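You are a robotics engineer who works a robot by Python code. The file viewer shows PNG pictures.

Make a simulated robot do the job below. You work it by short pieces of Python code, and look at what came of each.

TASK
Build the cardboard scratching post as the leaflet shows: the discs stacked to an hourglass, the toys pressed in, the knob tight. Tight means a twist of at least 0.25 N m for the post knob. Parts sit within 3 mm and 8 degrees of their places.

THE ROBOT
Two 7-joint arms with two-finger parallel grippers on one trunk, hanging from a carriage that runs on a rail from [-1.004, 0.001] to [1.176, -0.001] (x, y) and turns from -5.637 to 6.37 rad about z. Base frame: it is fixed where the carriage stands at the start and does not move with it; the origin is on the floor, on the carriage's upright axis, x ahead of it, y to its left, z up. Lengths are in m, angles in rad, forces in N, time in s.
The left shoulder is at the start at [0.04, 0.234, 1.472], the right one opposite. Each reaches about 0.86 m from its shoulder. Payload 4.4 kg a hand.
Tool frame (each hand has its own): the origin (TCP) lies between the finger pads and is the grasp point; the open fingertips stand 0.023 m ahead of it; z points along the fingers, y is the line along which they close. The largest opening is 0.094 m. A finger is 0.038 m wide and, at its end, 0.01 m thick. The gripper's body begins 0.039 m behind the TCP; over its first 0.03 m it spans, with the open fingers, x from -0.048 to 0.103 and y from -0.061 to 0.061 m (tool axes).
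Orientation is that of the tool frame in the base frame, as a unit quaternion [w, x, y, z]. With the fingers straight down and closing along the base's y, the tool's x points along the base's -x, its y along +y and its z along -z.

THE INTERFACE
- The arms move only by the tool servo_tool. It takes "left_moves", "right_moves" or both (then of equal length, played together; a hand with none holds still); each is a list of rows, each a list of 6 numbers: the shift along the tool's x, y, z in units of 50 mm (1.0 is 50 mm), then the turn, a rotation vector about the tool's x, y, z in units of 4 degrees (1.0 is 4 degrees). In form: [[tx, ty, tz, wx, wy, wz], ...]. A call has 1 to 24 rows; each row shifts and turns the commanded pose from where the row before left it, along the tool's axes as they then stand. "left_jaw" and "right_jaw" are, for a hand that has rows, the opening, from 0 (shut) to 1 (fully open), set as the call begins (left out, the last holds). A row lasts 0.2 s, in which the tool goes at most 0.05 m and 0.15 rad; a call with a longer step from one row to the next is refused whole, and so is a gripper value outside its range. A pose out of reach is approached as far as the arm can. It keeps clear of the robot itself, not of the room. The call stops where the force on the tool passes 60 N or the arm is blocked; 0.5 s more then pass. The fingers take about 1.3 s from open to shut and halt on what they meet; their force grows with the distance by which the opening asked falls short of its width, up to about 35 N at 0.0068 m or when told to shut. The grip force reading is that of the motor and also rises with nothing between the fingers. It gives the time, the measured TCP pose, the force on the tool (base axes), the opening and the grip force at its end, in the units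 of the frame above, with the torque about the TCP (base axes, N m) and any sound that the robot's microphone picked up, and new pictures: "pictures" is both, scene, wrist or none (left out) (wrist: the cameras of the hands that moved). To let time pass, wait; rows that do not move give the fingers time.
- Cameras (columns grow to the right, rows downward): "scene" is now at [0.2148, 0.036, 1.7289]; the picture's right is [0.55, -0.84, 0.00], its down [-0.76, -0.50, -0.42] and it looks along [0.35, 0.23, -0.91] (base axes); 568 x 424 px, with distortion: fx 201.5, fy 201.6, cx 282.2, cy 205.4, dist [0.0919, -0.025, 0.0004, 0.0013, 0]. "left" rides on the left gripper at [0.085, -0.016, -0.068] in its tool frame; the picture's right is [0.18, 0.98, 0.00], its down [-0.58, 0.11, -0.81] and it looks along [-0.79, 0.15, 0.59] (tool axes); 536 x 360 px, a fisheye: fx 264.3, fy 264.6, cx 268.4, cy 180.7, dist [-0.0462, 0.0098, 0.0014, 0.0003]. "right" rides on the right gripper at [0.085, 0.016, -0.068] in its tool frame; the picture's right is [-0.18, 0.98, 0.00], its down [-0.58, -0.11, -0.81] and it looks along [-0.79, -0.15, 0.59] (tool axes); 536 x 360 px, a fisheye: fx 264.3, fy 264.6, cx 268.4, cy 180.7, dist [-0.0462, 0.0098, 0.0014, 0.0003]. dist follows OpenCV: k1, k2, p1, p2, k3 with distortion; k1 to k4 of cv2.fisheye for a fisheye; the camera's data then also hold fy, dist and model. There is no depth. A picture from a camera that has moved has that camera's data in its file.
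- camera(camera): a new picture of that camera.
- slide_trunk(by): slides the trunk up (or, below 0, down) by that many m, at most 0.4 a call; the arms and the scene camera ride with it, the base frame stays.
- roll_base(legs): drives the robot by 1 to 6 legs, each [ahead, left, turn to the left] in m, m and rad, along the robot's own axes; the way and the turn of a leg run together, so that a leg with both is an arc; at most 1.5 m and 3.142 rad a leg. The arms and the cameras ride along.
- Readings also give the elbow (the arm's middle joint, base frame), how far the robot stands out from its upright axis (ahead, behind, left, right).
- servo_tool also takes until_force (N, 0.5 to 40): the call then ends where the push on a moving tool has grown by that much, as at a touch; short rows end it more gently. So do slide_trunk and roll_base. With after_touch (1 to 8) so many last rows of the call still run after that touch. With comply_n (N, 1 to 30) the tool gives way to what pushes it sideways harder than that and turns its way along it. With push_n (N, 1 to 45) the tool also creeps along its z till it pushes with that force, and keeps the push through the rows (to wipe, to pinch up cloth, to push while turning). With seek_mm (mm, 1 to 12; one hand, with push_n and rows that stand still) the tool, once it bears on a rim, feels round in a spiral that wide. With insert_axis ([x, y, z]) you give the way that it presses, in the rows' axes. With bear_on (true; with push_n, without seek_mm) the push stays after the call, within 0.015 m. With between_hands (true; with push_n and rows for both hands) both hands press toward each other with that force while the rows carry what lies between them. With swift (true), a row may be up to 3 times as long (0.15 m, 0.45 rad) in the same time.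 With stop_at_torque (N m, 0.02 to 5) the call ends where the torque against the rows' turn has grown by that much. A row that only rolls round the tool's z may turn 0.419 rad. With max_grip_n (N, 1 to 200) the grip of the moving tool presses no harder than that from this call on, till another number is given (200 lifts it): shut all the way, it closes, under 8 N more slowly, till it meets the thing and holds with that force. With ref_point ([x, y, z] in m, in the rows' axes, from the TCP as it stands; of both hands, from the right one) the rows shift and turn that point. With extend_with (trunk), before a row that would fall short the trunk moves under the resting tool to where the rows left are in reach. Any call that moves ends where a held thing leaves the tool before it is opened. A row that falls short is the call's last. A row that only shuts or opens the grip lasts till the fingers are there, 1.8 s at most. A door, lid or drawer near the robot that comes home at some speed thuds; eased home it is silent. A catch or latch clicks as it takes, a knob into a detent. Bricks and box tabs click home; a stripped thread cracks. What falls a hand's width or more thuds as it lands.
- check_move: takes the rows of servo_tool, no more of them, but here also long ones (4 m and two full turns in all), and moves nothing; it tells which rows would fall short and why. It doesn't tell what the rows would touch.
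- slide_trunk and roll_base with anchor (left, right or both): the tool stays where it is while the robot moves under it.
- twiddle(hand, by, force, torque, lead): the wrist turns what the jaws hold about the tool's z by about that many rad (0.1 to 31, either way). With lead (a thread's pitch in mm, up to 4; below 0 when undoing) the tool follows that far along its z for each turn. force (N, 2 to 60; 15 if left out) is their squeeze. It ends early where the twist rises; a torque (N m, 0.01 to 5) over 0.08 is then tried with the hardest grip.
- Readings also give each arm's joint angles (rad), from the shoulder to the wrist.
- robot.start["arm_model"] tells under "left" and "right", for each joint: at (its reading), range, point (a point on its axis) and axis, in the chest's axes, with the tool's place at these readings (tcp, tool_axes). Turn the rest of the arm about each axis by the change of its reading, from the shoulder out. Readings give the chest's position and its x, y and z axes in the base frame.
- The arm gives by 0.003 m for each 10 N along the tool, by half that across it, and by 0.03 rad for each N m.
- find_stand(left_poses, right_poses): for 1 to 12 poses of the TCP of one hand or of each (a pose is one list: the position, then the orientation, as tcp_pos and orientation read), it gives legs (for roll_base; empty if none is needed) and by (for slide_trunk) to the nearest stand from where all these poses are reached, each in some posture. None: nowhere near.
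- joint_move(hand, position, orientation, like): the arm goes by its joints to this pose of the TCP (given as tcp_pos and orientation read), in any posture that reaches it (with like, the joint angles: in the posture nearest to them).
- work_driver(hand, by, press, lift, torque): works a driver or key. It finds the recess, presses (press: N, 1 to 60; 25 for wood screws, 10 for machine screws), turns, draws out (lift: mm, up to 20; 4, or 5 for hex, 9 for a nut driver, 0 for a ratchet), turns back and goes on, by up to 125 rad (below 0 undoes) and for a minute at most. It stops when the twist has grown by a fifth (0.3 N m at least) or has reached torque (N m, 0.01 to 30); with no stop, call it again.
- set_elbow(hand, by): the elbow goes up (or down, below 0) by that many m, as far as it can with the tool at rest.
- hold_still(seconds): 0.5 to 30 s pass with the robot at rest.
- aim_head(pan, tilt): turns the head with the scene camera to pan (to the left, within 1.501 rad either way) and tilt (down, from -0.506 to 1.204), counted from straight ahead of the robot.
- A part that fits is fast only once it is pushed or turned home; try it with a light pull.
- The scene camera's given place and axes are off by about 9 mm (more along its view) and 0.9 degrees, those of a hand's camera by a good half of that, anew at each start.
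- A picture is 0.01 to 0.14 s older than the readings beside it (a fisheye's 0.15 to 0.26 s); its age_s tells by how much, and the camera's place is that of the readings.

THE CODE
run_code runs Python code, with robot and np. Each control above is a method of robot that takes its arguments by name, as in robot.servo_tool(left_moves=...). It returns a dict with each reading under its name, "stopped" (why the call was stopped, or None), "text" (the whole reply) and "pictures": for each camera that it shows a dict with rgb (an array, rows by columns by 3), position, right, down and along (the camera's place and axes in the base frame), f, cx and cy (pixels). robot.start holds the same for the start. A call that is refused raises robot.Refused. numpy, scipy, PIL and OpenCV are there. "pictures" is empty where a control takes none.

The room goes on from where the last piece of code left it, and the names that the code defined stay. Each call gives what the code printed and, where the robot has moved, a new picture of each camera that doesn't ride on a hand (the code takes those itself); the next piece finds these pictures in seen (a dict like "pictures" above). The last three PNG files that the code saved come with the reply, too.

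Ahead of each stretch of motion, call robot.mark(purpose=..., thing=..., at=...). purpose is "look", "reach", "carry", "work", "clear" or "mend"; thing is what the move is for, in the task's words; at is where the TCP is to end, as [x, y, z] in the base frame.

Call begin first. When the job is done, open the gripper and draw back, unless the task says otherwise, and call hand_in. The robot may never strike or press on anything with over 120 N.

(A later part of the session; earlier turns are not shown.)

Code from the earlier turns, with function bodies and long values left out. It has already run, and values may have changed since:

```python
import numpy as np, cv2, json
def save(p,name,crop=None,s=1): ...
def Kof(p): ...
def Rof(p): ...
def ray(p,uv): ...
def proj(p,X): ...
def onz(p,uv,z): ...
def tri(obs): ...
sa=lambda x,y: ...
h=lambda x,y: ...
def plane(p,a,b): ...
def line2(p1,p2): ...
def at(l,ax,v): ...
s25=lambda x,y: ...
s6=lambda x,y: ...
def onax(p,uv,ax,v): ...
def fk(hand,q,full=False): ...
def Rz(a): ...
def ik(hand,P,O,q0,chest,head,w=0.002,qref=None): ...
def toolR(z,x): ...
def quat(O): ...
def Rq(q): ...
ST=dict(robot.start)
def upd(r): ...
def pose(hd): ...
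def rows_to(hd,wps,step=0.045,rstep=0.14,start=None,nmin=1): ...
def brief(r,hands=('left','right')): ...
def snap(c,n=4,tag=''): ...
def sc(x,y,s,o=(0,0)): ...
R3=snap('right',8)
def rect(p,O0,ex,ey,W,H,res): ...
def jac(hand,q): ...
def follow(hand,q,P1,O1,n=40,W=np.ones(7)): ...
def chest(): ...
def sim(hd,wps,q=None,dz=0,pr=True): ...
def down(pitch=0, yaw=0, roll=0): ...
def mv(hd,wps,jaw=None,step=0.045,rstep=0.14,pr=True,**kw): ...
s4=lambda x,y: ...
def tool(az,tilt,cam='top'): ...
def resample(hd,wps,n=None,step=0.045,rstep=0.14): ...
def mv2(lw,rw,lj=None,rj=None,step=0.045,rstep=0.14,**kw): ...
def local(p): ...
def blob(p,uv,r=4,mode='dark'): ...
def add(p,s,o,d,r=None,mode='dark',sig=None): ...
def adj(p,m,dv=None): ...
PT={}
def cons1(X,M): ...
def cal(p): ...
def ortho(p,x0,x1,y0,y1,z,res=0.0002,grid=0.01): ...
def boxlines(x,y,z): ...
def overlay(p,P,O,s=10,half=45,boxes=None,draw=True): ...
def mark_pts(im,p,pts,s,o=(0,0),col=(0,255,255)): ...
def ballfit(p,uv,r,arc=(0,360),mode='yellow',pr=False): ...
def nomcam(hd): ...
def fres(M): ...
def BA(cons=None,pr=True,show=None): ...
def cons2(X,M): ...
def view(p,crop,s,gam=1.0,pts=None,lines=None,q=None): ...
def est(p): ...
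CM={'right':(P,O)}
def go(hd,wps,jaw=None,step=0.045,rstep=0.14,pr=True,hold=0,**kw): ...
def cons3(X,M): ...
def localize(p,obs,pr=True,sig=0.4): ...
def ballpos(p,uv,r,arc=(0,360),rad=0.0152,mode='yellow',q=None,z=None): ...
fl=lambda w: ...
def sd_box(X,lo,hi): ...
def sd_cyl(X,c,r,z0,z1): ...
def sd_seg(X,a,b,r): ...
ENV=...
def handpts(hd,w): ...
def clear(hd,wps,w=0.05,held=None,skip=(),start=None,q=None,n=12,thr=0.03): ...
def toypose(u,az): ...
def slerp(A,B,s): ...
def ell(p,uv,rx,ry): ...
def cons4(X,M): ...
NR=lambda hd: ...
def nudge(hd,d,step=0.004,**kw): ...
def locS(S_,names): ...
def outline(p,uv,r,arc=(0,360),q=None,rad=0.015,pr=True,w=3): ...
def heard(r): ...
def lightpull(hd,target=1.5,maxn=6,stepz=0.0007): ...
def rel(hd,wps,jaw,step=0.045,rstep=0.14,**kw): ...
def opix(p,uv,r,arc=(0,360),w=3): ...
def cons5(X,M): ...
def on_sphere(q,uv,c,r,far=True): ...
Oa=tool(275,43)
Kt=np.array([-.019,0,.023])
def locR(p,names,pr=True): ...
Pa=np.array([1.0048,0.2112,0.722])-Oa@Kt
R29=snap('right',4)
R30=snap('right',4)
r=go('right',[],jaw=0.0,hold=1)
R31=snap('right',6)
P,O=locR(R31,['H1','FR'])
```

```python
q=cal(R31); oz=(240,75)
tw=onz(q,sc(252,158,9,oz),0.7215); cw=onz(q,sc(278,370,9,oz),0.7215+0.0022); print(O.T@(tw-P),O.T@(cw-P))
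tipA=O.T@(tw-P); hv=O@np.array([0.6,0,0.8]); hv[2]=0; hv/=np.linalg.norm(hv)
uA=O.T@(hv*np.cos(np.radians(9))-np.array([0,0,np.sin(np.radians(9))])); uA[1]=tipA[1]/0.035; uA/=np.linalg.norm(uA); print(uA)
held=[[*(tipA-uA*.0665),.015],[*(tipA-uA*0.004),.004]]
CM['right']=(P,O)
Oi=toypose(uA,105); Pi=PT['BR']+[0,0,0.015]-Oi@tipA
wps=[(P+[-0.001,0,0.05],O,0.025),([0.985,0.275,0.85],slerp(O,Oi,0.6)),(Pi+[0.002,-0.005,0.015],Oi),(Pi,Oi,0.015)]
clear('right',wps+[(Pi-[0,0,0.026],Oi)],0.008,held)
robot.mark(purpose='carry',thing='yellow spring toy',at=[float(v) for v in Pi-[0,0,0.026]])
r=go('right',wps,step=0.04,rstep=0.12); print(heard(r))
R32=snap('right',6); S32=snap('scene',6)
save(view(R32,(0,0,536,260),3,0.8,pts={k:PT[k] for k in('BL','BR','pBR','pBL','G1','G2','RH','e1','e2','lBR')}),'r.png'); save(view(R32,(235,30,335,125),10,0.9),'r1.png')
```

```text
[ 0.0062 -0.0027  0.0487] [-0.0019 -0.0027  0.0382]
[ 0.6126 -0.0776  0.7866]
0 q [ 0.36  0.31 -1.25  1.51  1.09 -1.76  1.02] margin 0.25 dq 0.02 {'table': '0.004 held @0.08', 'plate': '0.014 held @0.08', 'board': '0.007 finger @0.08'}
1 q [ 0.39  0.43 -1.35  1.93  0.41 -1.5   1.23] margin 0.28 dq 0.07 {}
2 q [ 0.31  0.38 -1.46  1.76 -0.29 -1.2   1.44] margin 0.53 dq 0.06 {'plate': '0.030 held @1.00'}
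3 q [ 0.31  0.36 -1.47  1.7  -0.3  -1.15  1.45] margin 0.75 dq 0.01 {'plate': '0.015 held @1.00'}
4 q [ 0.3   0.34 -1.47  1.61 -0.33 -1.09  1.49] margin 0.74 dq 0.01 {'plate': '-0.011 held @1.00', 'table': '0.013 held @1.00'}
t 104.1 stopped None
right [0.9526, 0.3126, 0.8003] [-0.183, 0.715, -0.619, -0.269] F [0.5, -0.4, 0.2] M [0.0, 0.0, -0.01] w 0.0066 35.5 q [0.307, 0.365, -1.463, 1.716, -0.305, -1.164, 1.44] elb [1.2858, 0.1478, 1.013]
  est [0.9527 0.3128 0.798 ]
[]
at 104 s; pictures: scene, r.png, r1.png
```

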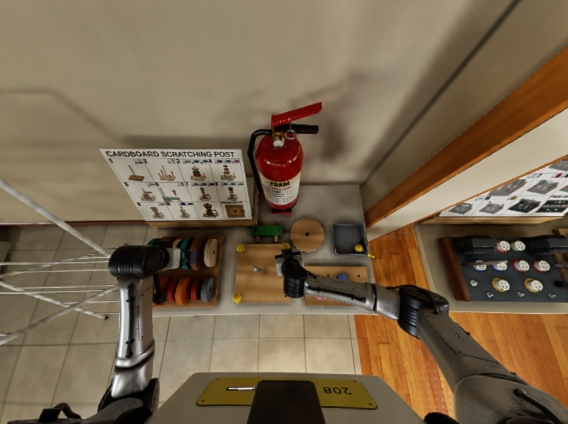

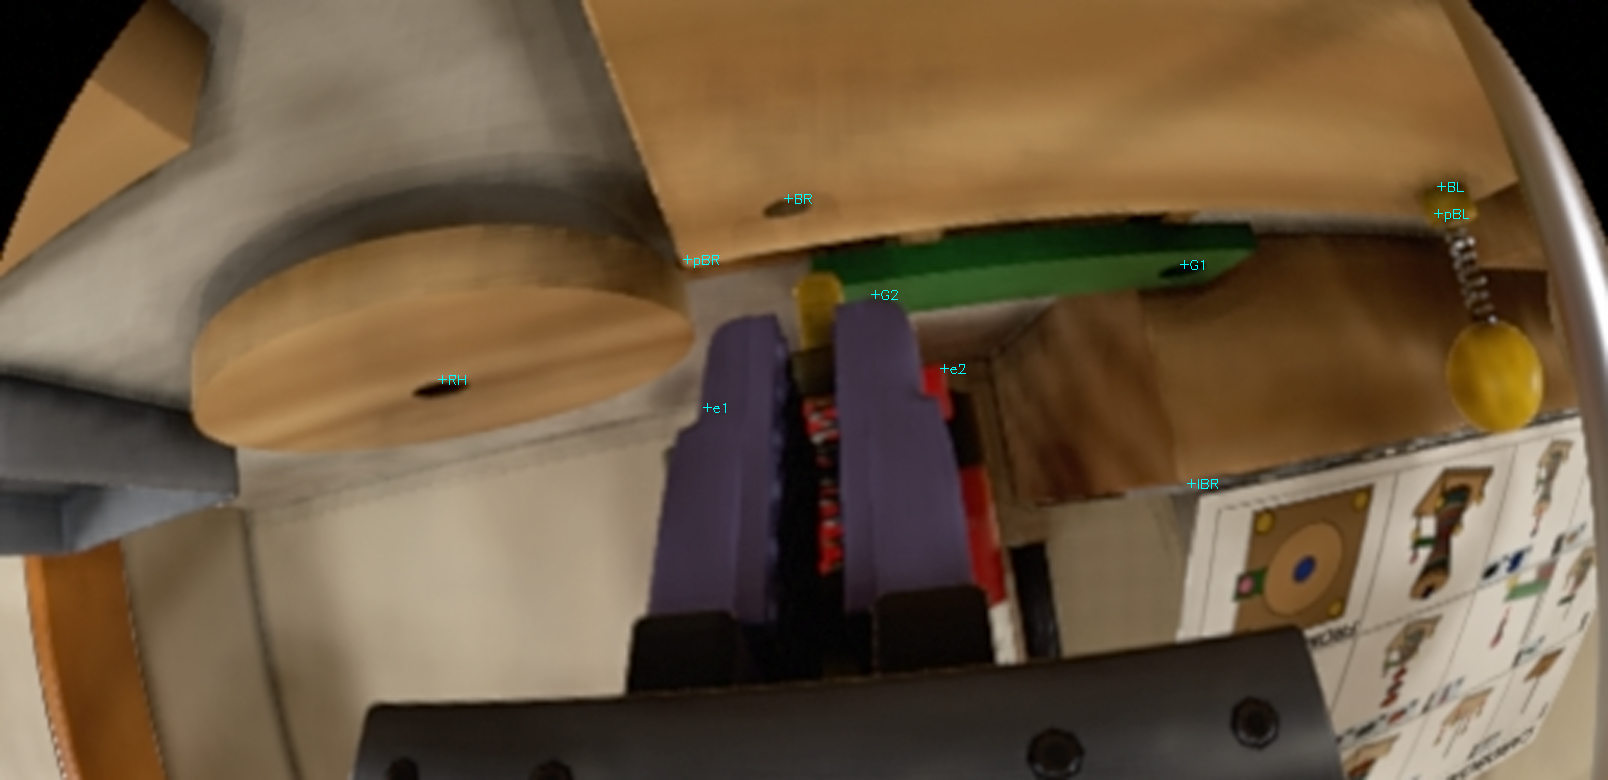

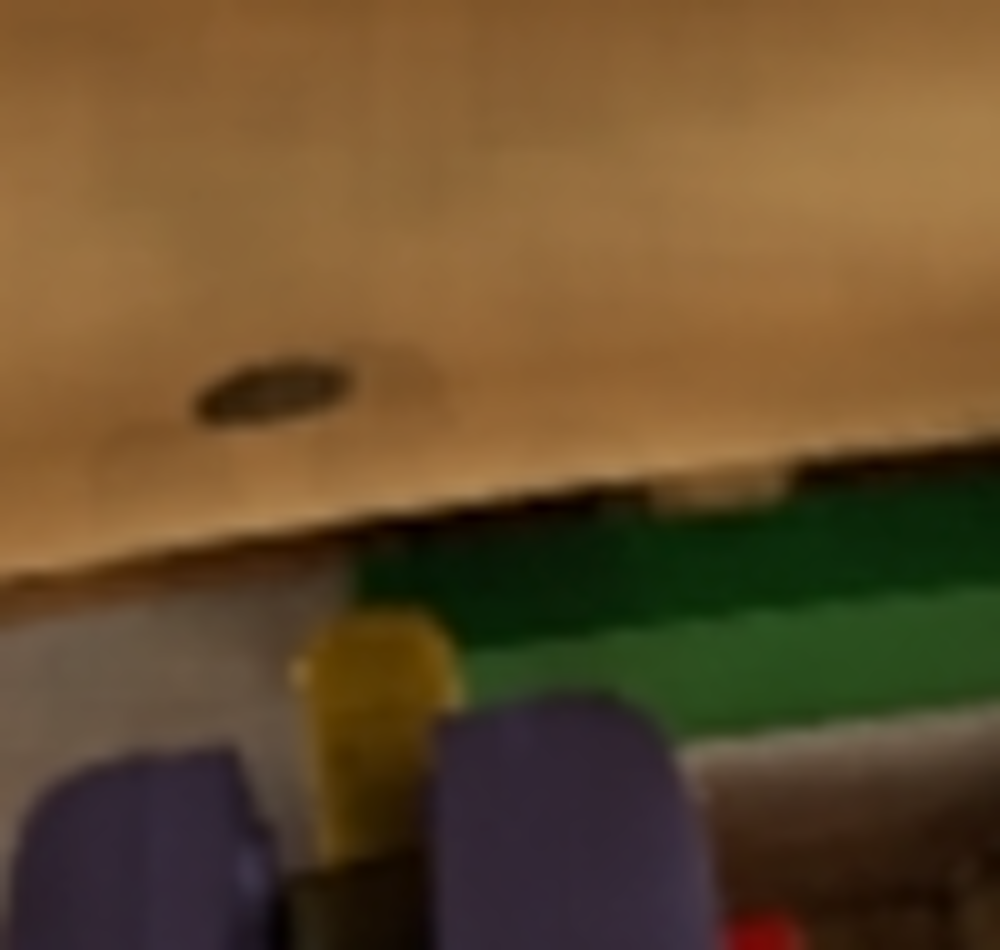

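```python
PT['TBL']=PT['BL']+[0,0,0.0527]
localize(R32,dict(BR=ell(R32,sc(273,391,10,(235,30)),11,5),RH=ell(R32,sc(440,388,3),12,4.5),pBR=sc(685,267,3),TBL=opix(R32,sc(1494,375,3),17,(0,250),w=3.5),lBR=sc(1198,493,3)))
P,O=est(R32); n_=NR('right'); d=np.linalg.norm(tipA-n_['position']); tipA=n_['position']+ray(n_,sc(378,617,10,(235,30)))*d; print(tipA)
uA[1]=0; uA/=np.linalg.norm(uA)
print('tip off',P+O@tipA-PT['BR'],'axis',O@uA)
locS(S32,['FR','H1','RH','G2']); bw=P+O@(tipA-uA*.0665); print('ball by scene',onz(cal(S32),opix(S32,proj(cal(S32),bw),4.6,(150,390),w=2),bw[2])-PT['BR'],'hand',bw-PT['BR'])
Oi=toypose(uA,105); Pt=PT['BR']-Oi@tipA; CM['right']=(P,O)
r=go('right',[(Pt+[0,0,0.003],Oi,0.004)],rstep=0.03)
R33=snap('right',6); S33=snap('scene',6); save(view(R33,(235,30,335,125),10,0.9),'r1.png')
q=cal(R33); localize(R33,dict(BR=ell(R33,proj(q,PT['BR'])+[0,2],11,4),RH=ell(R33,proj(q,PT['RH'])+[0,2],12,4.5),TBL=opix(R33,proj(q,PT['TBL'])+[0,2],17,(0,250),w=3.5)))
P,O=est(R33); print('tip off',P+O@tipA-PT['BR'],'axis',O@uA)
locS(S33,['FR','H1','RH','G2']); bw=P+O@(tipA-uA*.0665); print('ball by scene',onz(cal(S33),opix(S33,proj(cal(S33),bw),4.6,(150,390),w=2),bw[2])-PT['BR'],'hand',bw-PT['BR'])
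```

```text
outline [498.6289 125.5936] 15.537715591185021 0.21260038938743875
dv [ -1.    1.3  -0.6 -10.8   3.2  -3.7] res [ 0.  -0.3  0.  -0.1  0.3  0.4  0.5  0.5 -1.  -0.9]
[ 0.0061 -0.0001  0.049 ]
tip off [-0.003  -0.0009  0.0149] axis [-0.0731 -0.0201 -0.9971]
dv [-0.3 -0.3  1.5 -2.   1.1 -1.6] res [-0.7  0.9  0.3 -0.8  0.2 -0.2  0.3  0. ]
outline [285.896  245.8934] 4.414902371510447 0.1251855915323774
ball by scene [ 0.0051 -0.0014  0.0812] hand [0.0019 0.0004 0.0812]
t 105.6 stopped None
right [0.956, 0.3124, 0.7883] [-0.201, 0.751, -0.572, -0.263] F [-0.3, -0.5, -0.9] M [0.02, 0.03, 0.0] w 0.0066 34.7 q [0.33, 0.363, -1.503, 1.674, -0.314, -1.131, 1.367] elb [1.2852, 0.1536, 1.0151]
  est [0.9544 0.313  0.7861]
outline [488.9034 158.1472] 16.11259573597915 0.2378668325572762
dv [-1.8 -1.4 -1.8 -5.3  5.2 -6.8] res [ 0.5 -0.2 -0.4 -0.  -0.3  0.2]
tip off [-0.0001 -0.0003  0.002 ] axis [-0.0063  0.0058 -1.    ]
dv [ 0.  -0.  -0.1 -0.4 -0.  -0.3] res [-0.   0.1 -0.  -0.1 -0.   0.1  0.1  0. ]
outline [284.8614 246.6936] 4.895071039930196 0.25678569257413186
ball by scene [ 0.002  -0.0011  0.0685] hand [ 0.0003 -0.0007  0.0685]
at 106 s; pictures: scene, r1.png
```

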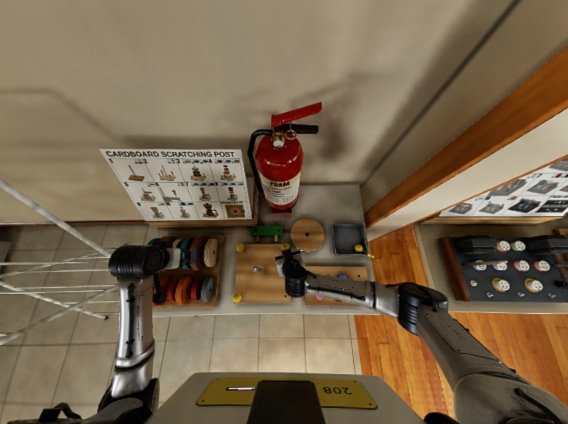

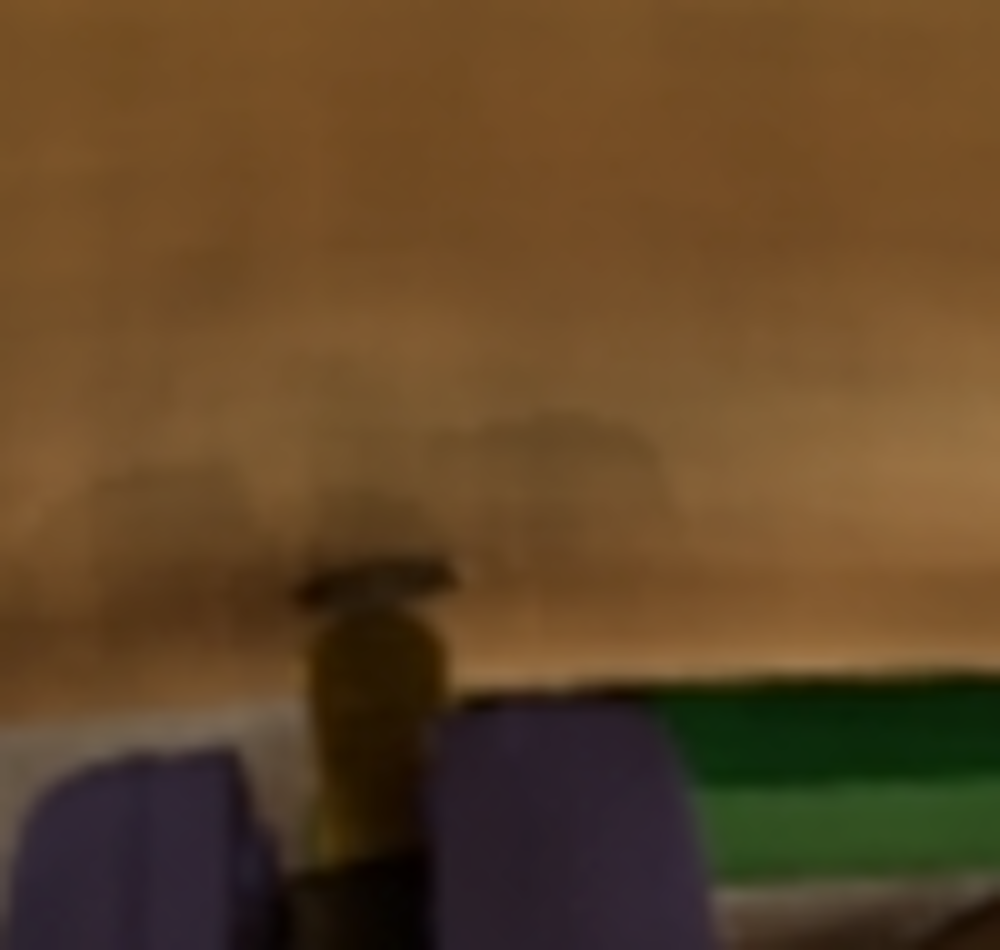

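```python
CM['right']=(P,O)
robot.mark(purpose='work',thing='yellow spring toy (press into the base)',at=[float(v) for v in P-[0,0,0.013]])
r=go('right',[(P+[0,0.0003,-0.005],O,0.001),(P+[0,0.0003,-0.013],O,0.002)],until_force=5); print(heard(r))
R34=snap('right',4); save(view(R34,(235,60,335,155),10,0.7),'r1.png')
```

```text
t 107.5 stopped stopped in row 7 (right hand): the force on the tool changed by as much as was asked; the commanded pose now lies on the row's line, as far along as the tool got
right [0.9558, 0.3131, 0.7853] [-0.201, 0.75, -0.573, -0.263] F [-0.3, 0.0, 0.5] M [0.02, 0.04, -0.02] w 0.0066 34.9 q [0.325, 0.36, -1.499, 1.663, -0.319, -1.122, 1.37] elb [1.2853, 0.1531, 1.0145]
  est [0.9544 0.3131 0.7819]
[]
at 107 s; pictures: scene, r1.png
```

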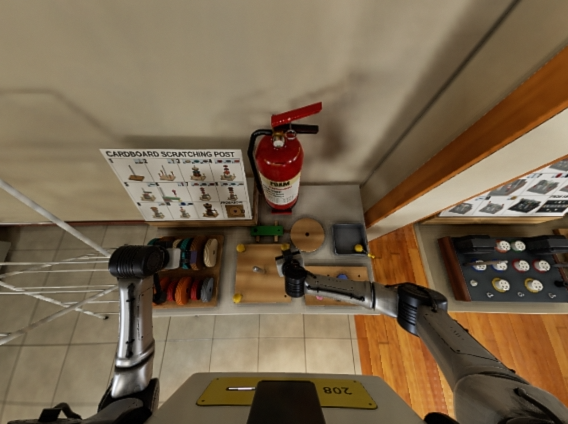

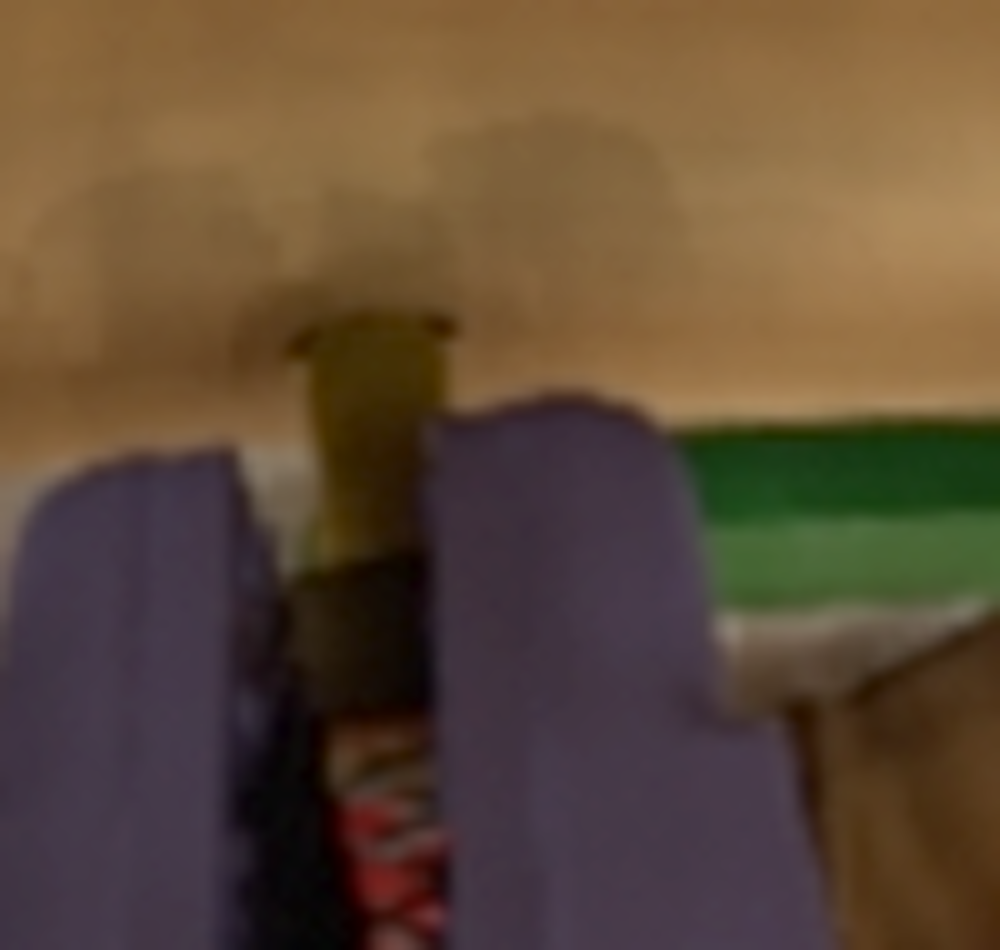

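```python
P,O=CM['right']; fw=np.array([np.cos(np.radians(105)),np.sin(np.radians(105)),0])*0.0013
r=go('right',[(P+fw,O,0.0007),(P+fw-[0,0,0.004],O,0.001),(P+fw-[0,0,0.0105],O,0.002)],until_force=6); print(heard(r))
R34=snap('right',4); save(view(R34,(235,60,335,155),10,0.7),'r1.png')
```

```text
t 109.8 stopped None
right [0.9555, 0.3154, 0.7747] [-0.202, 0.75, -0.573, -0.263] F [-0.2, 2.4, 0.7] M [0.1, 0.02, -0.04] w 0.0066 35.1 q [0.319, 0.347, -1.497, 1.62, -0.333, -1.093, 1.381] elb [1.2811, 0.1512, 1.0121]
  est [0.954  0.3144 0.7714]
[]
at 110 s; pictures: scene, r1.png
```

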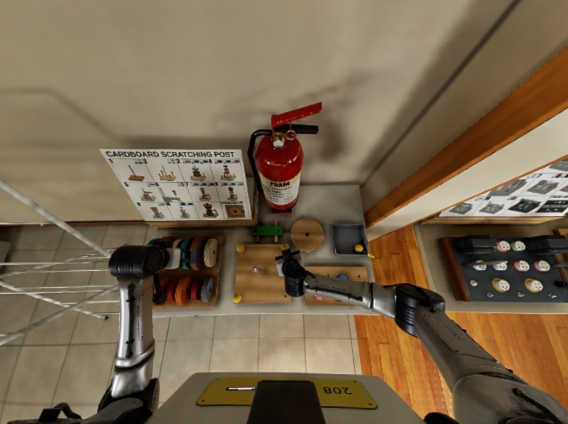

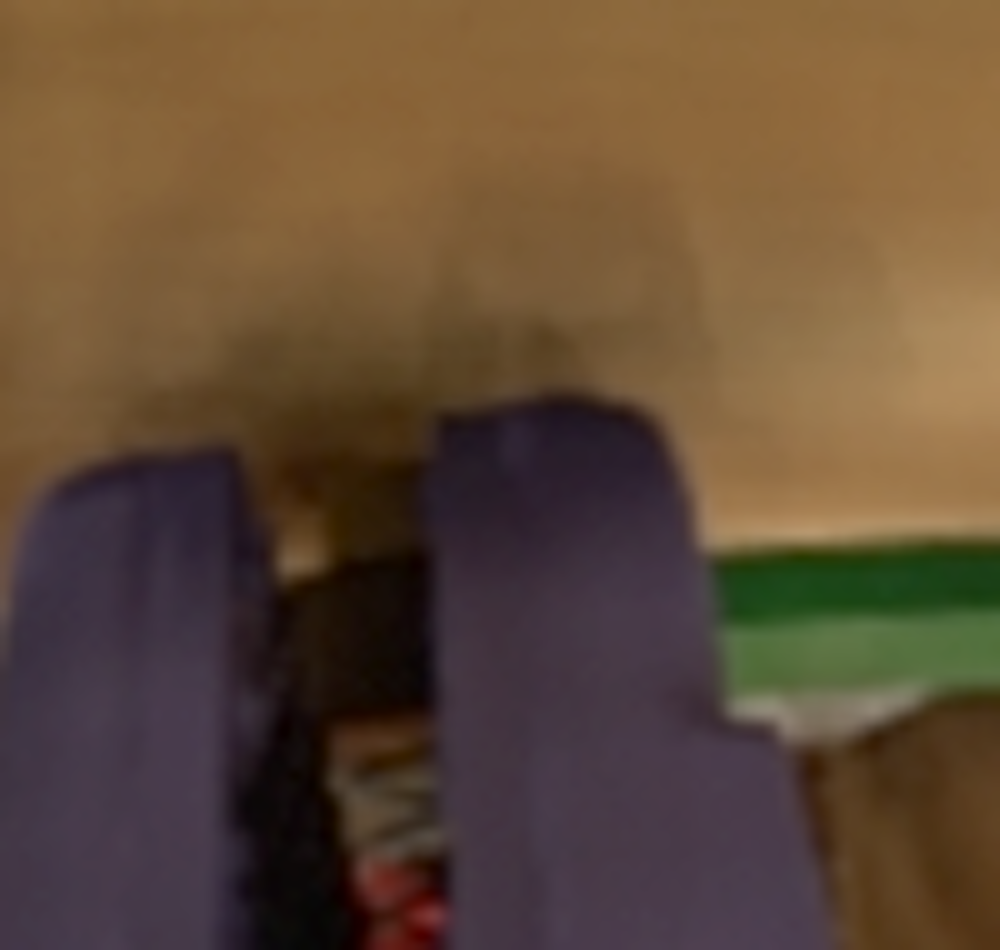

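```python
P,O=CM['right']; bw=PT['BR']+[0,0,0.053]; Og=slerp(O,down(0,15),0.4); Pg=bw-Og@np.array([0,0,0.008])
robot.mark(purpose='reach',thing='yellow spring toy (ball, to press it home)',at=[float(v) for v in Pg])
rel('right',[(P+[0,0.002,0.008],O),(Pg,Og)],0.043,0.015)
R35=snap('right',4); save(view(R35,(100,0,440,235),4,0.8,q=NR('right'),pts=dict(b=np.array([0,0,0.008]))),'r.png')
b=outline(R35,proj(NR('right'),[0,0,0.008]),35,q=NR('right'),rad=0.0153,w=7); print(b)
```

```text
t 111.7 stopped None
right [0.9498, 0.335, 0.804] [-0.125, 0.78, -0.593, -0.157] F [-0.2, 0.9, 0.9] M [-0.03, 0.0, -0.01] w 0.0429 0.0 q [0.436, 0.325, -1.454, 1.681, 0.096, -1.265, 1.175] elb [1.2725, 0.1912, 1.0254]
[]
outline [275.5128 159.4166] 33.61186756220099 0.5326551815968793
[-0.0047 -0.001   0.01  ]
at 112 s; pictures: scene, r.png
```

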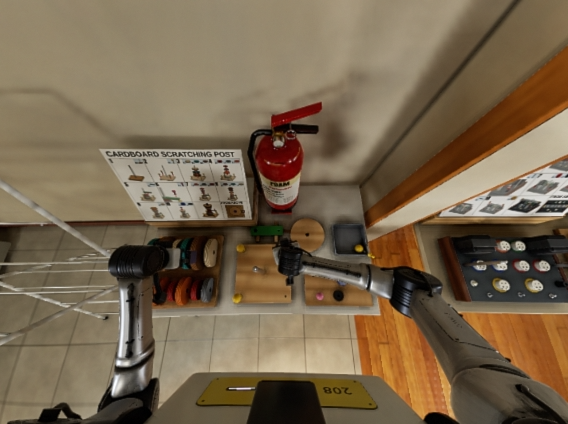

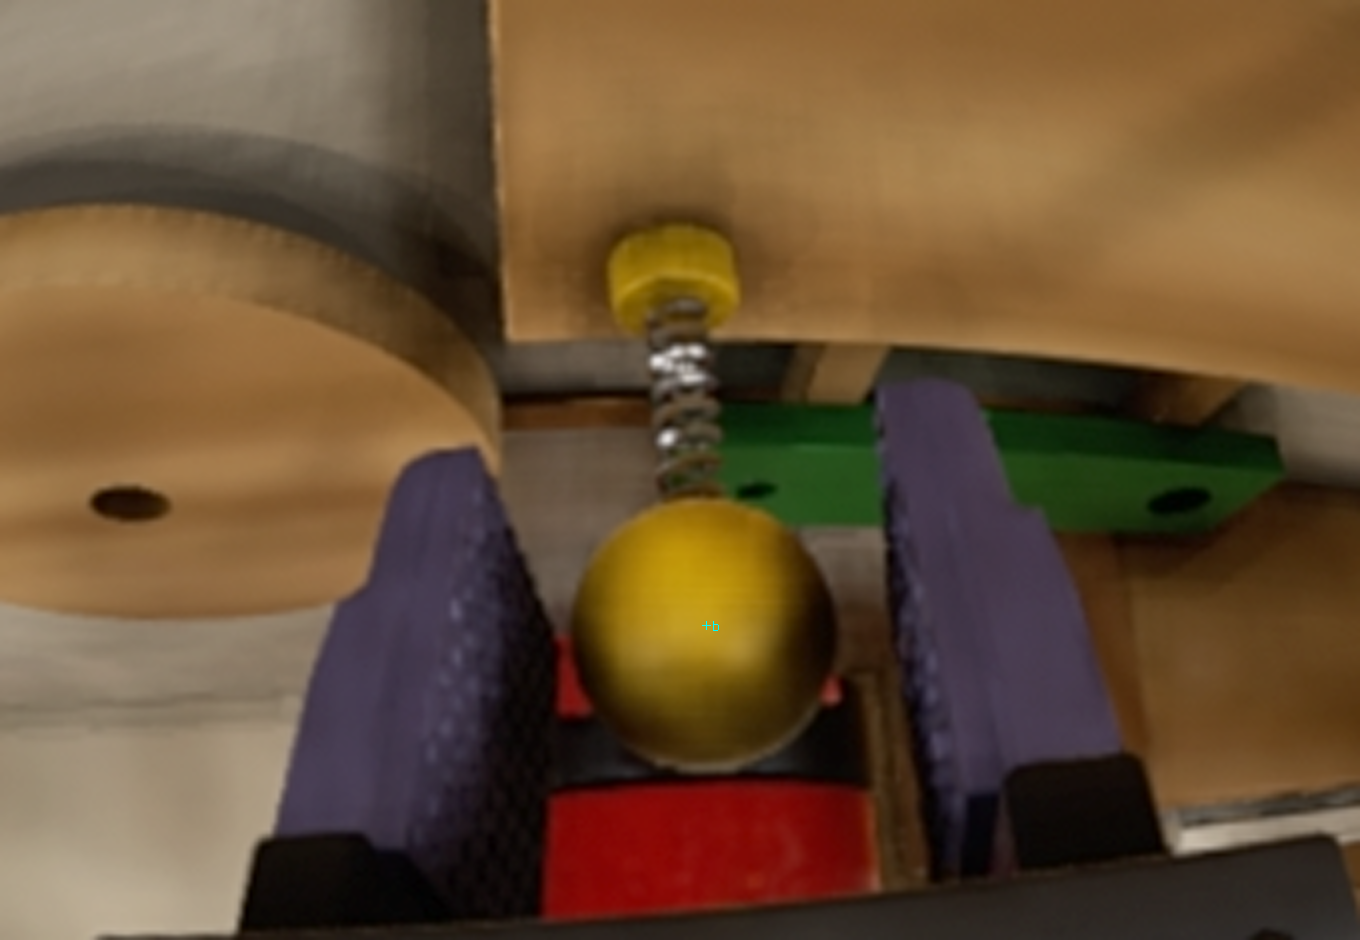

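```python
robot.mark(purpose='work',thing='yellow spring toy (press into the base)',at=[float(v) for v in Pg-[0,0,0.001]])
r=go('right',[],jaw=0.0,hold=1); print(heard(r))
r=nudge('right',[0,0,-0.009],0.001,until_force=9); print(heard(r))
if heard(r):
    robot.mark(purpose='work',thing='yellow spring toy (light pull to check it)',at=[float(v) for v in Pg])
    print(lightpull('right',1.2,6,0.0005))
```

```text
t 112.9 stopped None
right [0.9497, 0.3351, 0.8035] [-0.125, 0.78, -0.593, -0.157] F [-0.5, 0.4, 0.7] M [-0.02, 0.01, 0.0] w 0.028 34.4 q [0.436, 0.323, -1.452, 1.679, 0.098, -1.264, 1.175] elb [1.2756, 0.1932, 1.0281]
  est [0.9489 0.3344 0.8011]
[]
t 114.6 stopped stopped in row 6 (right hand): the force on the tool changed by as much as was asked; the commanded pose now lies on the row's line, as far along as the tool got
right [0.9497, 0.3353, 0.8017] [-0.126, 0.779, -0.593, -0.156] F [-0.6, -0.6, 1.2] M [-0.01, -0.04, 0.01] w 0.028 35.3 q [0.433, 0.321, -1.45, 1.676, 0.094, -1.264, 1.173] elb [1.2711, 0.1933, 1.0256]
  est [0.9489 0.3346 0.7993]
['heard: snap']
[0.9496, 0.3352, 0.8017] [1.3, 2.4, -0.9] []
[0.9497, 0.3353, 0.8017] [-0.5, 0.8, -0.6] []
[0.9489, 0.3356, 0.8061] [0.4, 0.2, -0.6] ['heard: pop']
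False
at 118 s; pictures: scene
```

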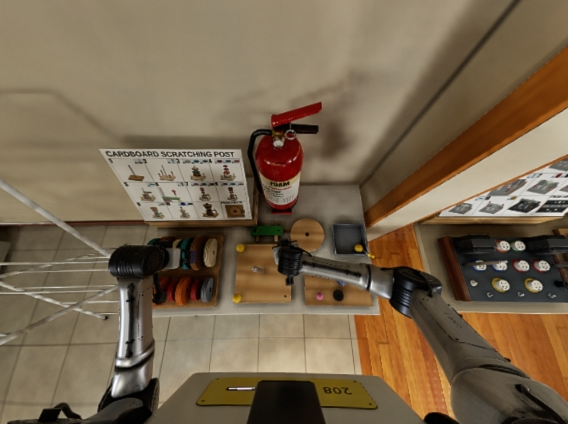

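```python
robot.mark(purpose='mend',thing='yellow spring toy (press it home again)',at=[0.9497,0.3353,0.8017])
P,O=CM['right']
r=go('right',[(P+[0,0,0.008],O,0.004),(P+[0,0,0.001],O,0.003),(P+[0,0,-0.014],O,0.001)],until_force=14); print(heard(r))
def pull(hd,f=2.0):
    fz=max(0,ST[hd+'_wrist_force'][2])
    r=nudge(hd,[0,0,0.004+fz*0.0004],0.0003+fz*0.00005,until_force=fz+f); print(heard(r)); return r
robot.mark(purpose='work',thing='yellow spring toy (light pull to check it)',at=[0.9497,0.3353,0.8017])
if heard(r): r=pull('right')
```

```text
t 121.8 stopped stopped in row 17 (right hand): the force on the tool changed by as much as was asked; the commanded pose now lies on the row's line, as far along as the tool got
right [0.9494, 0.3345, 0.8027] [-0.127, 0.781, -0.591, -0.157] F [-0.3, 0.2, 0.7] M [0.05, -0.05, 0.1] w 0.028 34.7 q [0.428, 0.321, -1.443, 1.676, 0.091, -1.264, 1.164] elb [1.2728, 0.189, 1.0207]
  est [0.9494 0.334  0.7974]
['heard: snap']
t 123.0 stopped stopped in row 3 (right hand): the force on the tool changed by as much as was asked; the commanded pose now lies on the row's line, as far along as the tool got
right [0.9494, 0.3345, 0.8027] [-0.126, 0.78, -0.593, -0.156] F [1.2, 0.5, -0.6] M [0.07, -0.06, 0.08] w 0.028 35.1 q [0.428, 0.321, -1.443, 1.676, 0.091, -1.264, 1.162] elb [1.2728, 0.189, 1.0207]
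  est [0.9494 0.334  0.7974]
[]
at 123 s; pictures: scene
```

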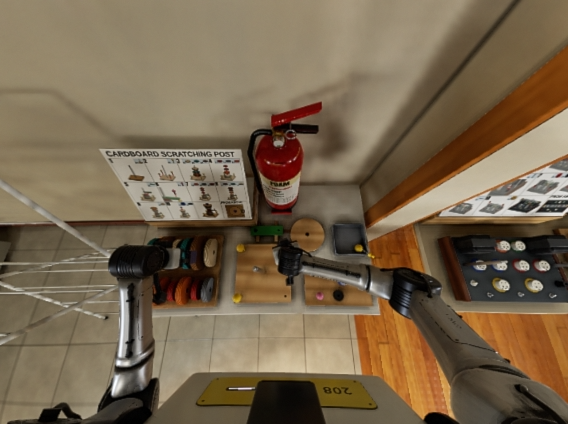

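```python
Sd=snap('scene',10); locS(Sd,['FR','H1','H2','H4','RH','G2'])
save(view(Sd,(325,215,385,270),18,0.8),'a.png')
q=cal(R3)
print(ray(q,sc(165,130,10,(190,0))),q['position'])
```

```text
dv [-0.   0.1 -0.3 -0.5  0.1 -4.5] res [ 0.2 -0.  -0.1 -0.8  0.3 -0.1 -0.1  0.7 -0.2 -0.  -0.1  0.3]
[ 0.27    0.2189 -0.9377] [1.1852 0.2106 1.1594]
at 123 s; pictures: a.png
```

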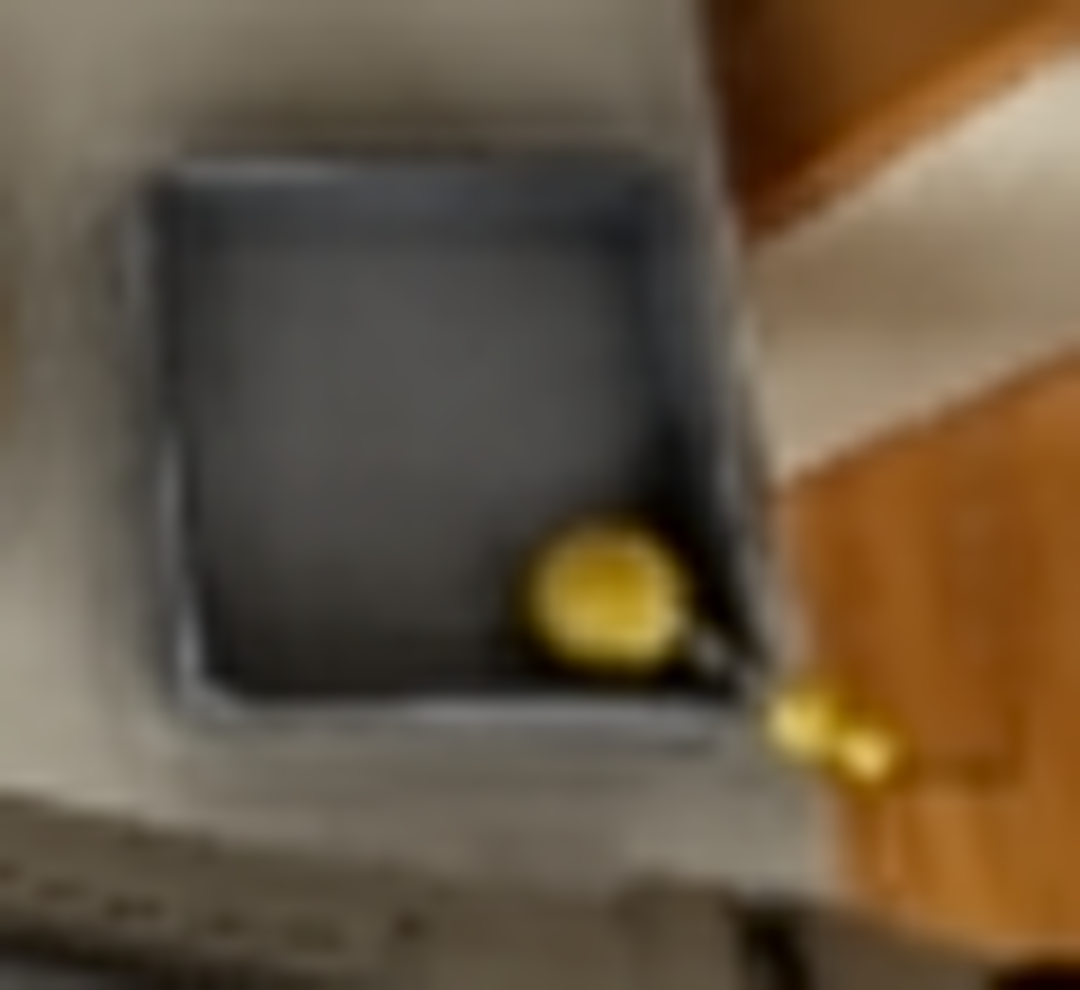

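```python
qs=cal(Sd); q3=cal(R3); od=(325,215)
print('ball',tri([(qs,sc(606,595,18,od)),(q3,sc(518,223,10,(190,0)))]))
for z in (0.7335,0.735): 
    bD=onz(q3,sc(518,223,10,(190,0)),z); b2=onz(qs,sc(606,595,18,od),z)
    for far in (True,False):
        t3=on_sphere(q3,sc(168,130,10,(190,0)),bD,0.0655,far); t2=on_sphere(qs,sc(885,760,18,od),b2,0.0655,far)
        print(z,bD,b2,(t3-bD)/.0655,(t2-b2)/.0655)
print('tray',onz(qs,[sc(*u,18,od) for u in[(185,712),(755,735),(690,165),(135,170)]],0.746))
print('jamb',onz(qs,[sc(770,495,18,od),sc(735,245,18,od)],0.717))
print('jamb corner',tri([(qs,sc(1075,345,18,od)),(q3,sc(185,75,10,(190,0)))]))
pj=line2(plane(qs,sc(790,485,18,od),sc(1075,345,18,od)),plane(q3,sc(520,25,2.5),sc(300,375,2.5))); print(pj[0],at(pj,2,0.8),at(pj,2,1.0))
pj=line2(plane(qs,sc(760,245,18,od),sc(1075,55,18,od)),plane(q3,sc(555,140,2.5),sc(480,385,2.5))); print(pj[0],at(pj,2,0.8),at(pj,2,1.0))
```

```text
ball (array([1.2551, 0.3399, 0.7419]), [array([-0. , -0.1]), array([-0. , -0.3])])
0.7335 [1.2566 0.343  0.7335] [1.2579 0.3406 0.7335] [ 0.8562 -0.436  -0.2822] [ 0.817  -0.5756  0.0958]
0.7335 [1.2566 0.343  0.7335] [1.2579 0.3406 0.7335] [ 0.6415 -0.611   0.4663] [ 0.6839 -0.607   0.4141]
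0.735 [1.2563 0.3426 0.735 ] [1.2574 0.3404 0.735 ] [ 0.8556 -0.4325 -0.2895] [ 0.8193 -0.5737  0.0867]
0.735 [1.2563 0.3426 0.735 ] [1.2574 0.3404 0.735 ] [ 0.6369 -0.6108  0.4729] [ 0.679  -0.6068  0.4223]
tray [[1.1554 0.3132 0.746 ]
 [1.2814 0.3077 0.746 ]
 [1.2883 0.4399 0.746 ]
 [1.1576 0.4404 0.746 ]]
jamb [[1.3055 0.3663 0.717 ]
 [1.3073 0.4271 0.717 ]]
jamb corner (array([1.2265, 0.2889, 1.0239]), [array([ 1.2, 17.8]), array([18.4, 75.1])])
[0.1278 0.0765 0.9888] [1.5288 0.4708 0.8   ] [1.5547 0.4863 1.    ]
[0.0131 0.0046 0.9999] [1.3341 0.4387 0.8   ] [1.3368 0.4396 1.    ]
at 123 s; pictures: none, as the robot has not moved
```

```python
ENV['toyBR']=lambda X:sd_cyl(X,PT['BR'][:2],.015,.74,.809)
ENV['jamb']=lambda X:sd_box(X,(1.325,.41,0),(1.55,.7,2))
ENV['tray']=lambda X:np.minimum(np.maximum(sd_box(X,(1.155,.309,.717),(1.286,.44,.746)),-sd_box(X,(1.160,.314,.720),(1.280,.435,.9))),9)
bD=np.array([1.2567,0.3422,0.7345]); uD=np.array([0.655,-0.61,0.445]); uD/=np.linalg.norm(uD)
Od=tool(317,30); cT=np.array([-.012,0,.017]); Pd=bD+0.0483*uD-Od@cT; print(Pd)
P,O=pose('right'); CM['right']=(P,O)
wps=[(P+[0.003,-0.01,0.04],O),([1.08,0.30,0.87],slerp(O,Od,0.35)),(Pd+[-0.01,0.005,0.05],Od)]
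q=clear('right',wps+[(Pd,Od)],0.04)
Ol_=tool(317,0); bT=Od.T@(bD-Pd); Pl_=np.array([1.203,0.394,0.735])-Ol_@bT
Og=tool(317,35); Pg=np.array([1.203,0.394,0.7345])-Og@np.array([-.0093,0,.0133])
q=clear('right',[(Pd+[-0.005,0.005,0.025],Od),(Pl_+[0,0,0.02],Ol_),(Pl_,Ol_),(Pg+[0,0,0.01],slerp(Ol_,Og,.7)),(Pg,Og)],0.03,[[*bT,.015]],start=(Pd,Od),q=q)
uu=np.array([0.719,0,0.695]); tt=np.array([-.0093,0,.0133])+.0665*uu; Oi=toypose(uu,100); Pi=PT['FR']+[0,0,0.015]-Oi@tt
q=clear('right',[(Pg+[0,0,0.06],Og),([1.1,0.25,0.88],slerp(Og,Oi,0.55)),(Pi+[0.01,-0.005,0.03],Oi),(Pi,Oi),(Pi-[0,0,.029],Oi)],0.028,[[*(tt-uu*.004),.004]],start=(Pg,Og),q=q)
```

```text
[1.2897 0.3114 0.7767]
0 q [ 0.44  0.35 -1.43  1.83  0.11 -1.38  1.17] margin 0.63 dq 0.01 {'toyBR': '0.004 finger @0.25'}
1 q [ 0.53  0.65 -1.42  2.04  0.51 -1.49  0.9 ] margin 0.47 dq 0.03 {'toyBR': '0.014 finger @0.08'}
2 q [ 0.68  0.84 -1.52  1.68  0.94 -1.58  0.17] margin 0.43 dq 0.06 {}
3 q [ 0.63  0.78 -1.54  1.52  0.91 -1.47  0.12] margin 0.44 dq 0.01 {'tray': '0.009 finger @1.00', 'board': '0.024 finger @1.00'}
0 q [ 0.66  0.81 -1.53  1.6   0.92 -1.53  0.14] margin 0.48 dq 0.01 {'table': '0.005 held @0.08', 'board': '0.028 finger @0.08', 'tray': '0.002 held @0.08'}
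1 q [ 0.55  0.84 -1.44  1.6   0.81 -0.99  0.11] margin 0.52 dq 0.05 {'table': '0.023 held @0.75', 'tray': '0.002 finger @1.00', 'jamb': '0.028 wrist @1.00'}
2 q [ 0.54  0.81 -1.45  1.53  0.8  -0.95  0.09] margin 0.92 dq 0.01 {'table': '0.003 held @1.00', 'tray': '-0.000 finger @1.00', 'jamb': '0.028 wrist @1.00'}
3 q [ 0.7   0.53 -1.51  1.26  0.94 -1.44  0.06] margin 0.57 dq 0.05 {'table': '-0.009 held @1.00', 'tray': '-0.012 held @1.00'}
4 q [ 0.72  0.41 -1.55  1.07  0.97 -1.56  0.01] margin 0.45 dq 0.02 {'table': '-0.027 held @1.00', 'tray': '-0.016 held @0.25', 'round': '0.027 body @1.00'}
0 q [ 0.77  0.52 -1.53  1.32  1.   -1.69  0.1 ] margin 0.32 dq 0.02 {'table': '0.009 held @0.08', 'tray': '0.006 held @0.08'}
1 q [ 0.46  0.74 -1.51  2.2   0.3  -1.5   1.  ] margin 0.31 dq 0.10 {}
2 q [ 0.09  0.41 -1.71  1.98 -0.77 -1.52  1.54] margin 0.30 dq 0.09 {}
3 q [ 0.09  0.37 -1.71  1.87 -0.76 -1.46  1.59] margin 0.49 dq 0.01 {'plate': '0.015 held @1.00'}
4 q [ 0.09  0.36 -1.71  1.76 -0.77 -1.4   1.65] margin 0.55 dq 0.01 {'plate': '-0.014 held @1.00', 'table': '0.010 held @1.00'}
at 123 s; pictures: none, as the robot has not moved
```

```python
robot.mark(purpose='clear',thing='yellow spring toy',at=[float(v) for v in wps[0][0]])
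rel('right',wps[:1],0.042,0.025)
robot.mark(purpose='reach',thing='yellow spring toy',at=[float(v) for v in Pd])
r=go('right',[wps[1],(Pd+[-0.012,0.011,0.04],Od)],jaw=0.032); print(heard(r))
R36=snap('right',6); S36=snap('scene',4)
save(view(R36,(0,0,536,260),3,0.8,pts=dict(b=bD,c=bD+.0483*uD,t=bD+.0665*uD,**{k:PT[k] for k in('H2','H4','tFR','KN','W')})),'r.png')
```

```text
t 125.0 stopped None
right [0.9522, 0.3254, 0.8397] [-0.126, 0.78, -0.593, -0.157] F [0.9, -0.6, 0.1] M [-0.04, 0.01, 0.0] w 0.0419 0.0 q [0.429, 0.351, -1.424, 1.815, 0.103, -1.374, 1.154] elb [1.2837, 0.1893, 1.0307]
[]
t 127.1 stopped None
right [1.2798, 0.3223, 0.8096] [0.096, 0.9, -0.351, 0.239] F [-0.1, 0.8, 0.5] M [-0.04, -0.02, 0.0] w 0.0322 0.1 q [0.674, 0.806, -1.531, 1.613, 0.941, -1.545, 0.136] elb [1.4324, 0.2108, 1.1383]
  est [1.2777 0.3224 0.8167]
[]
at 127 s; pictures: scene, r.png
```

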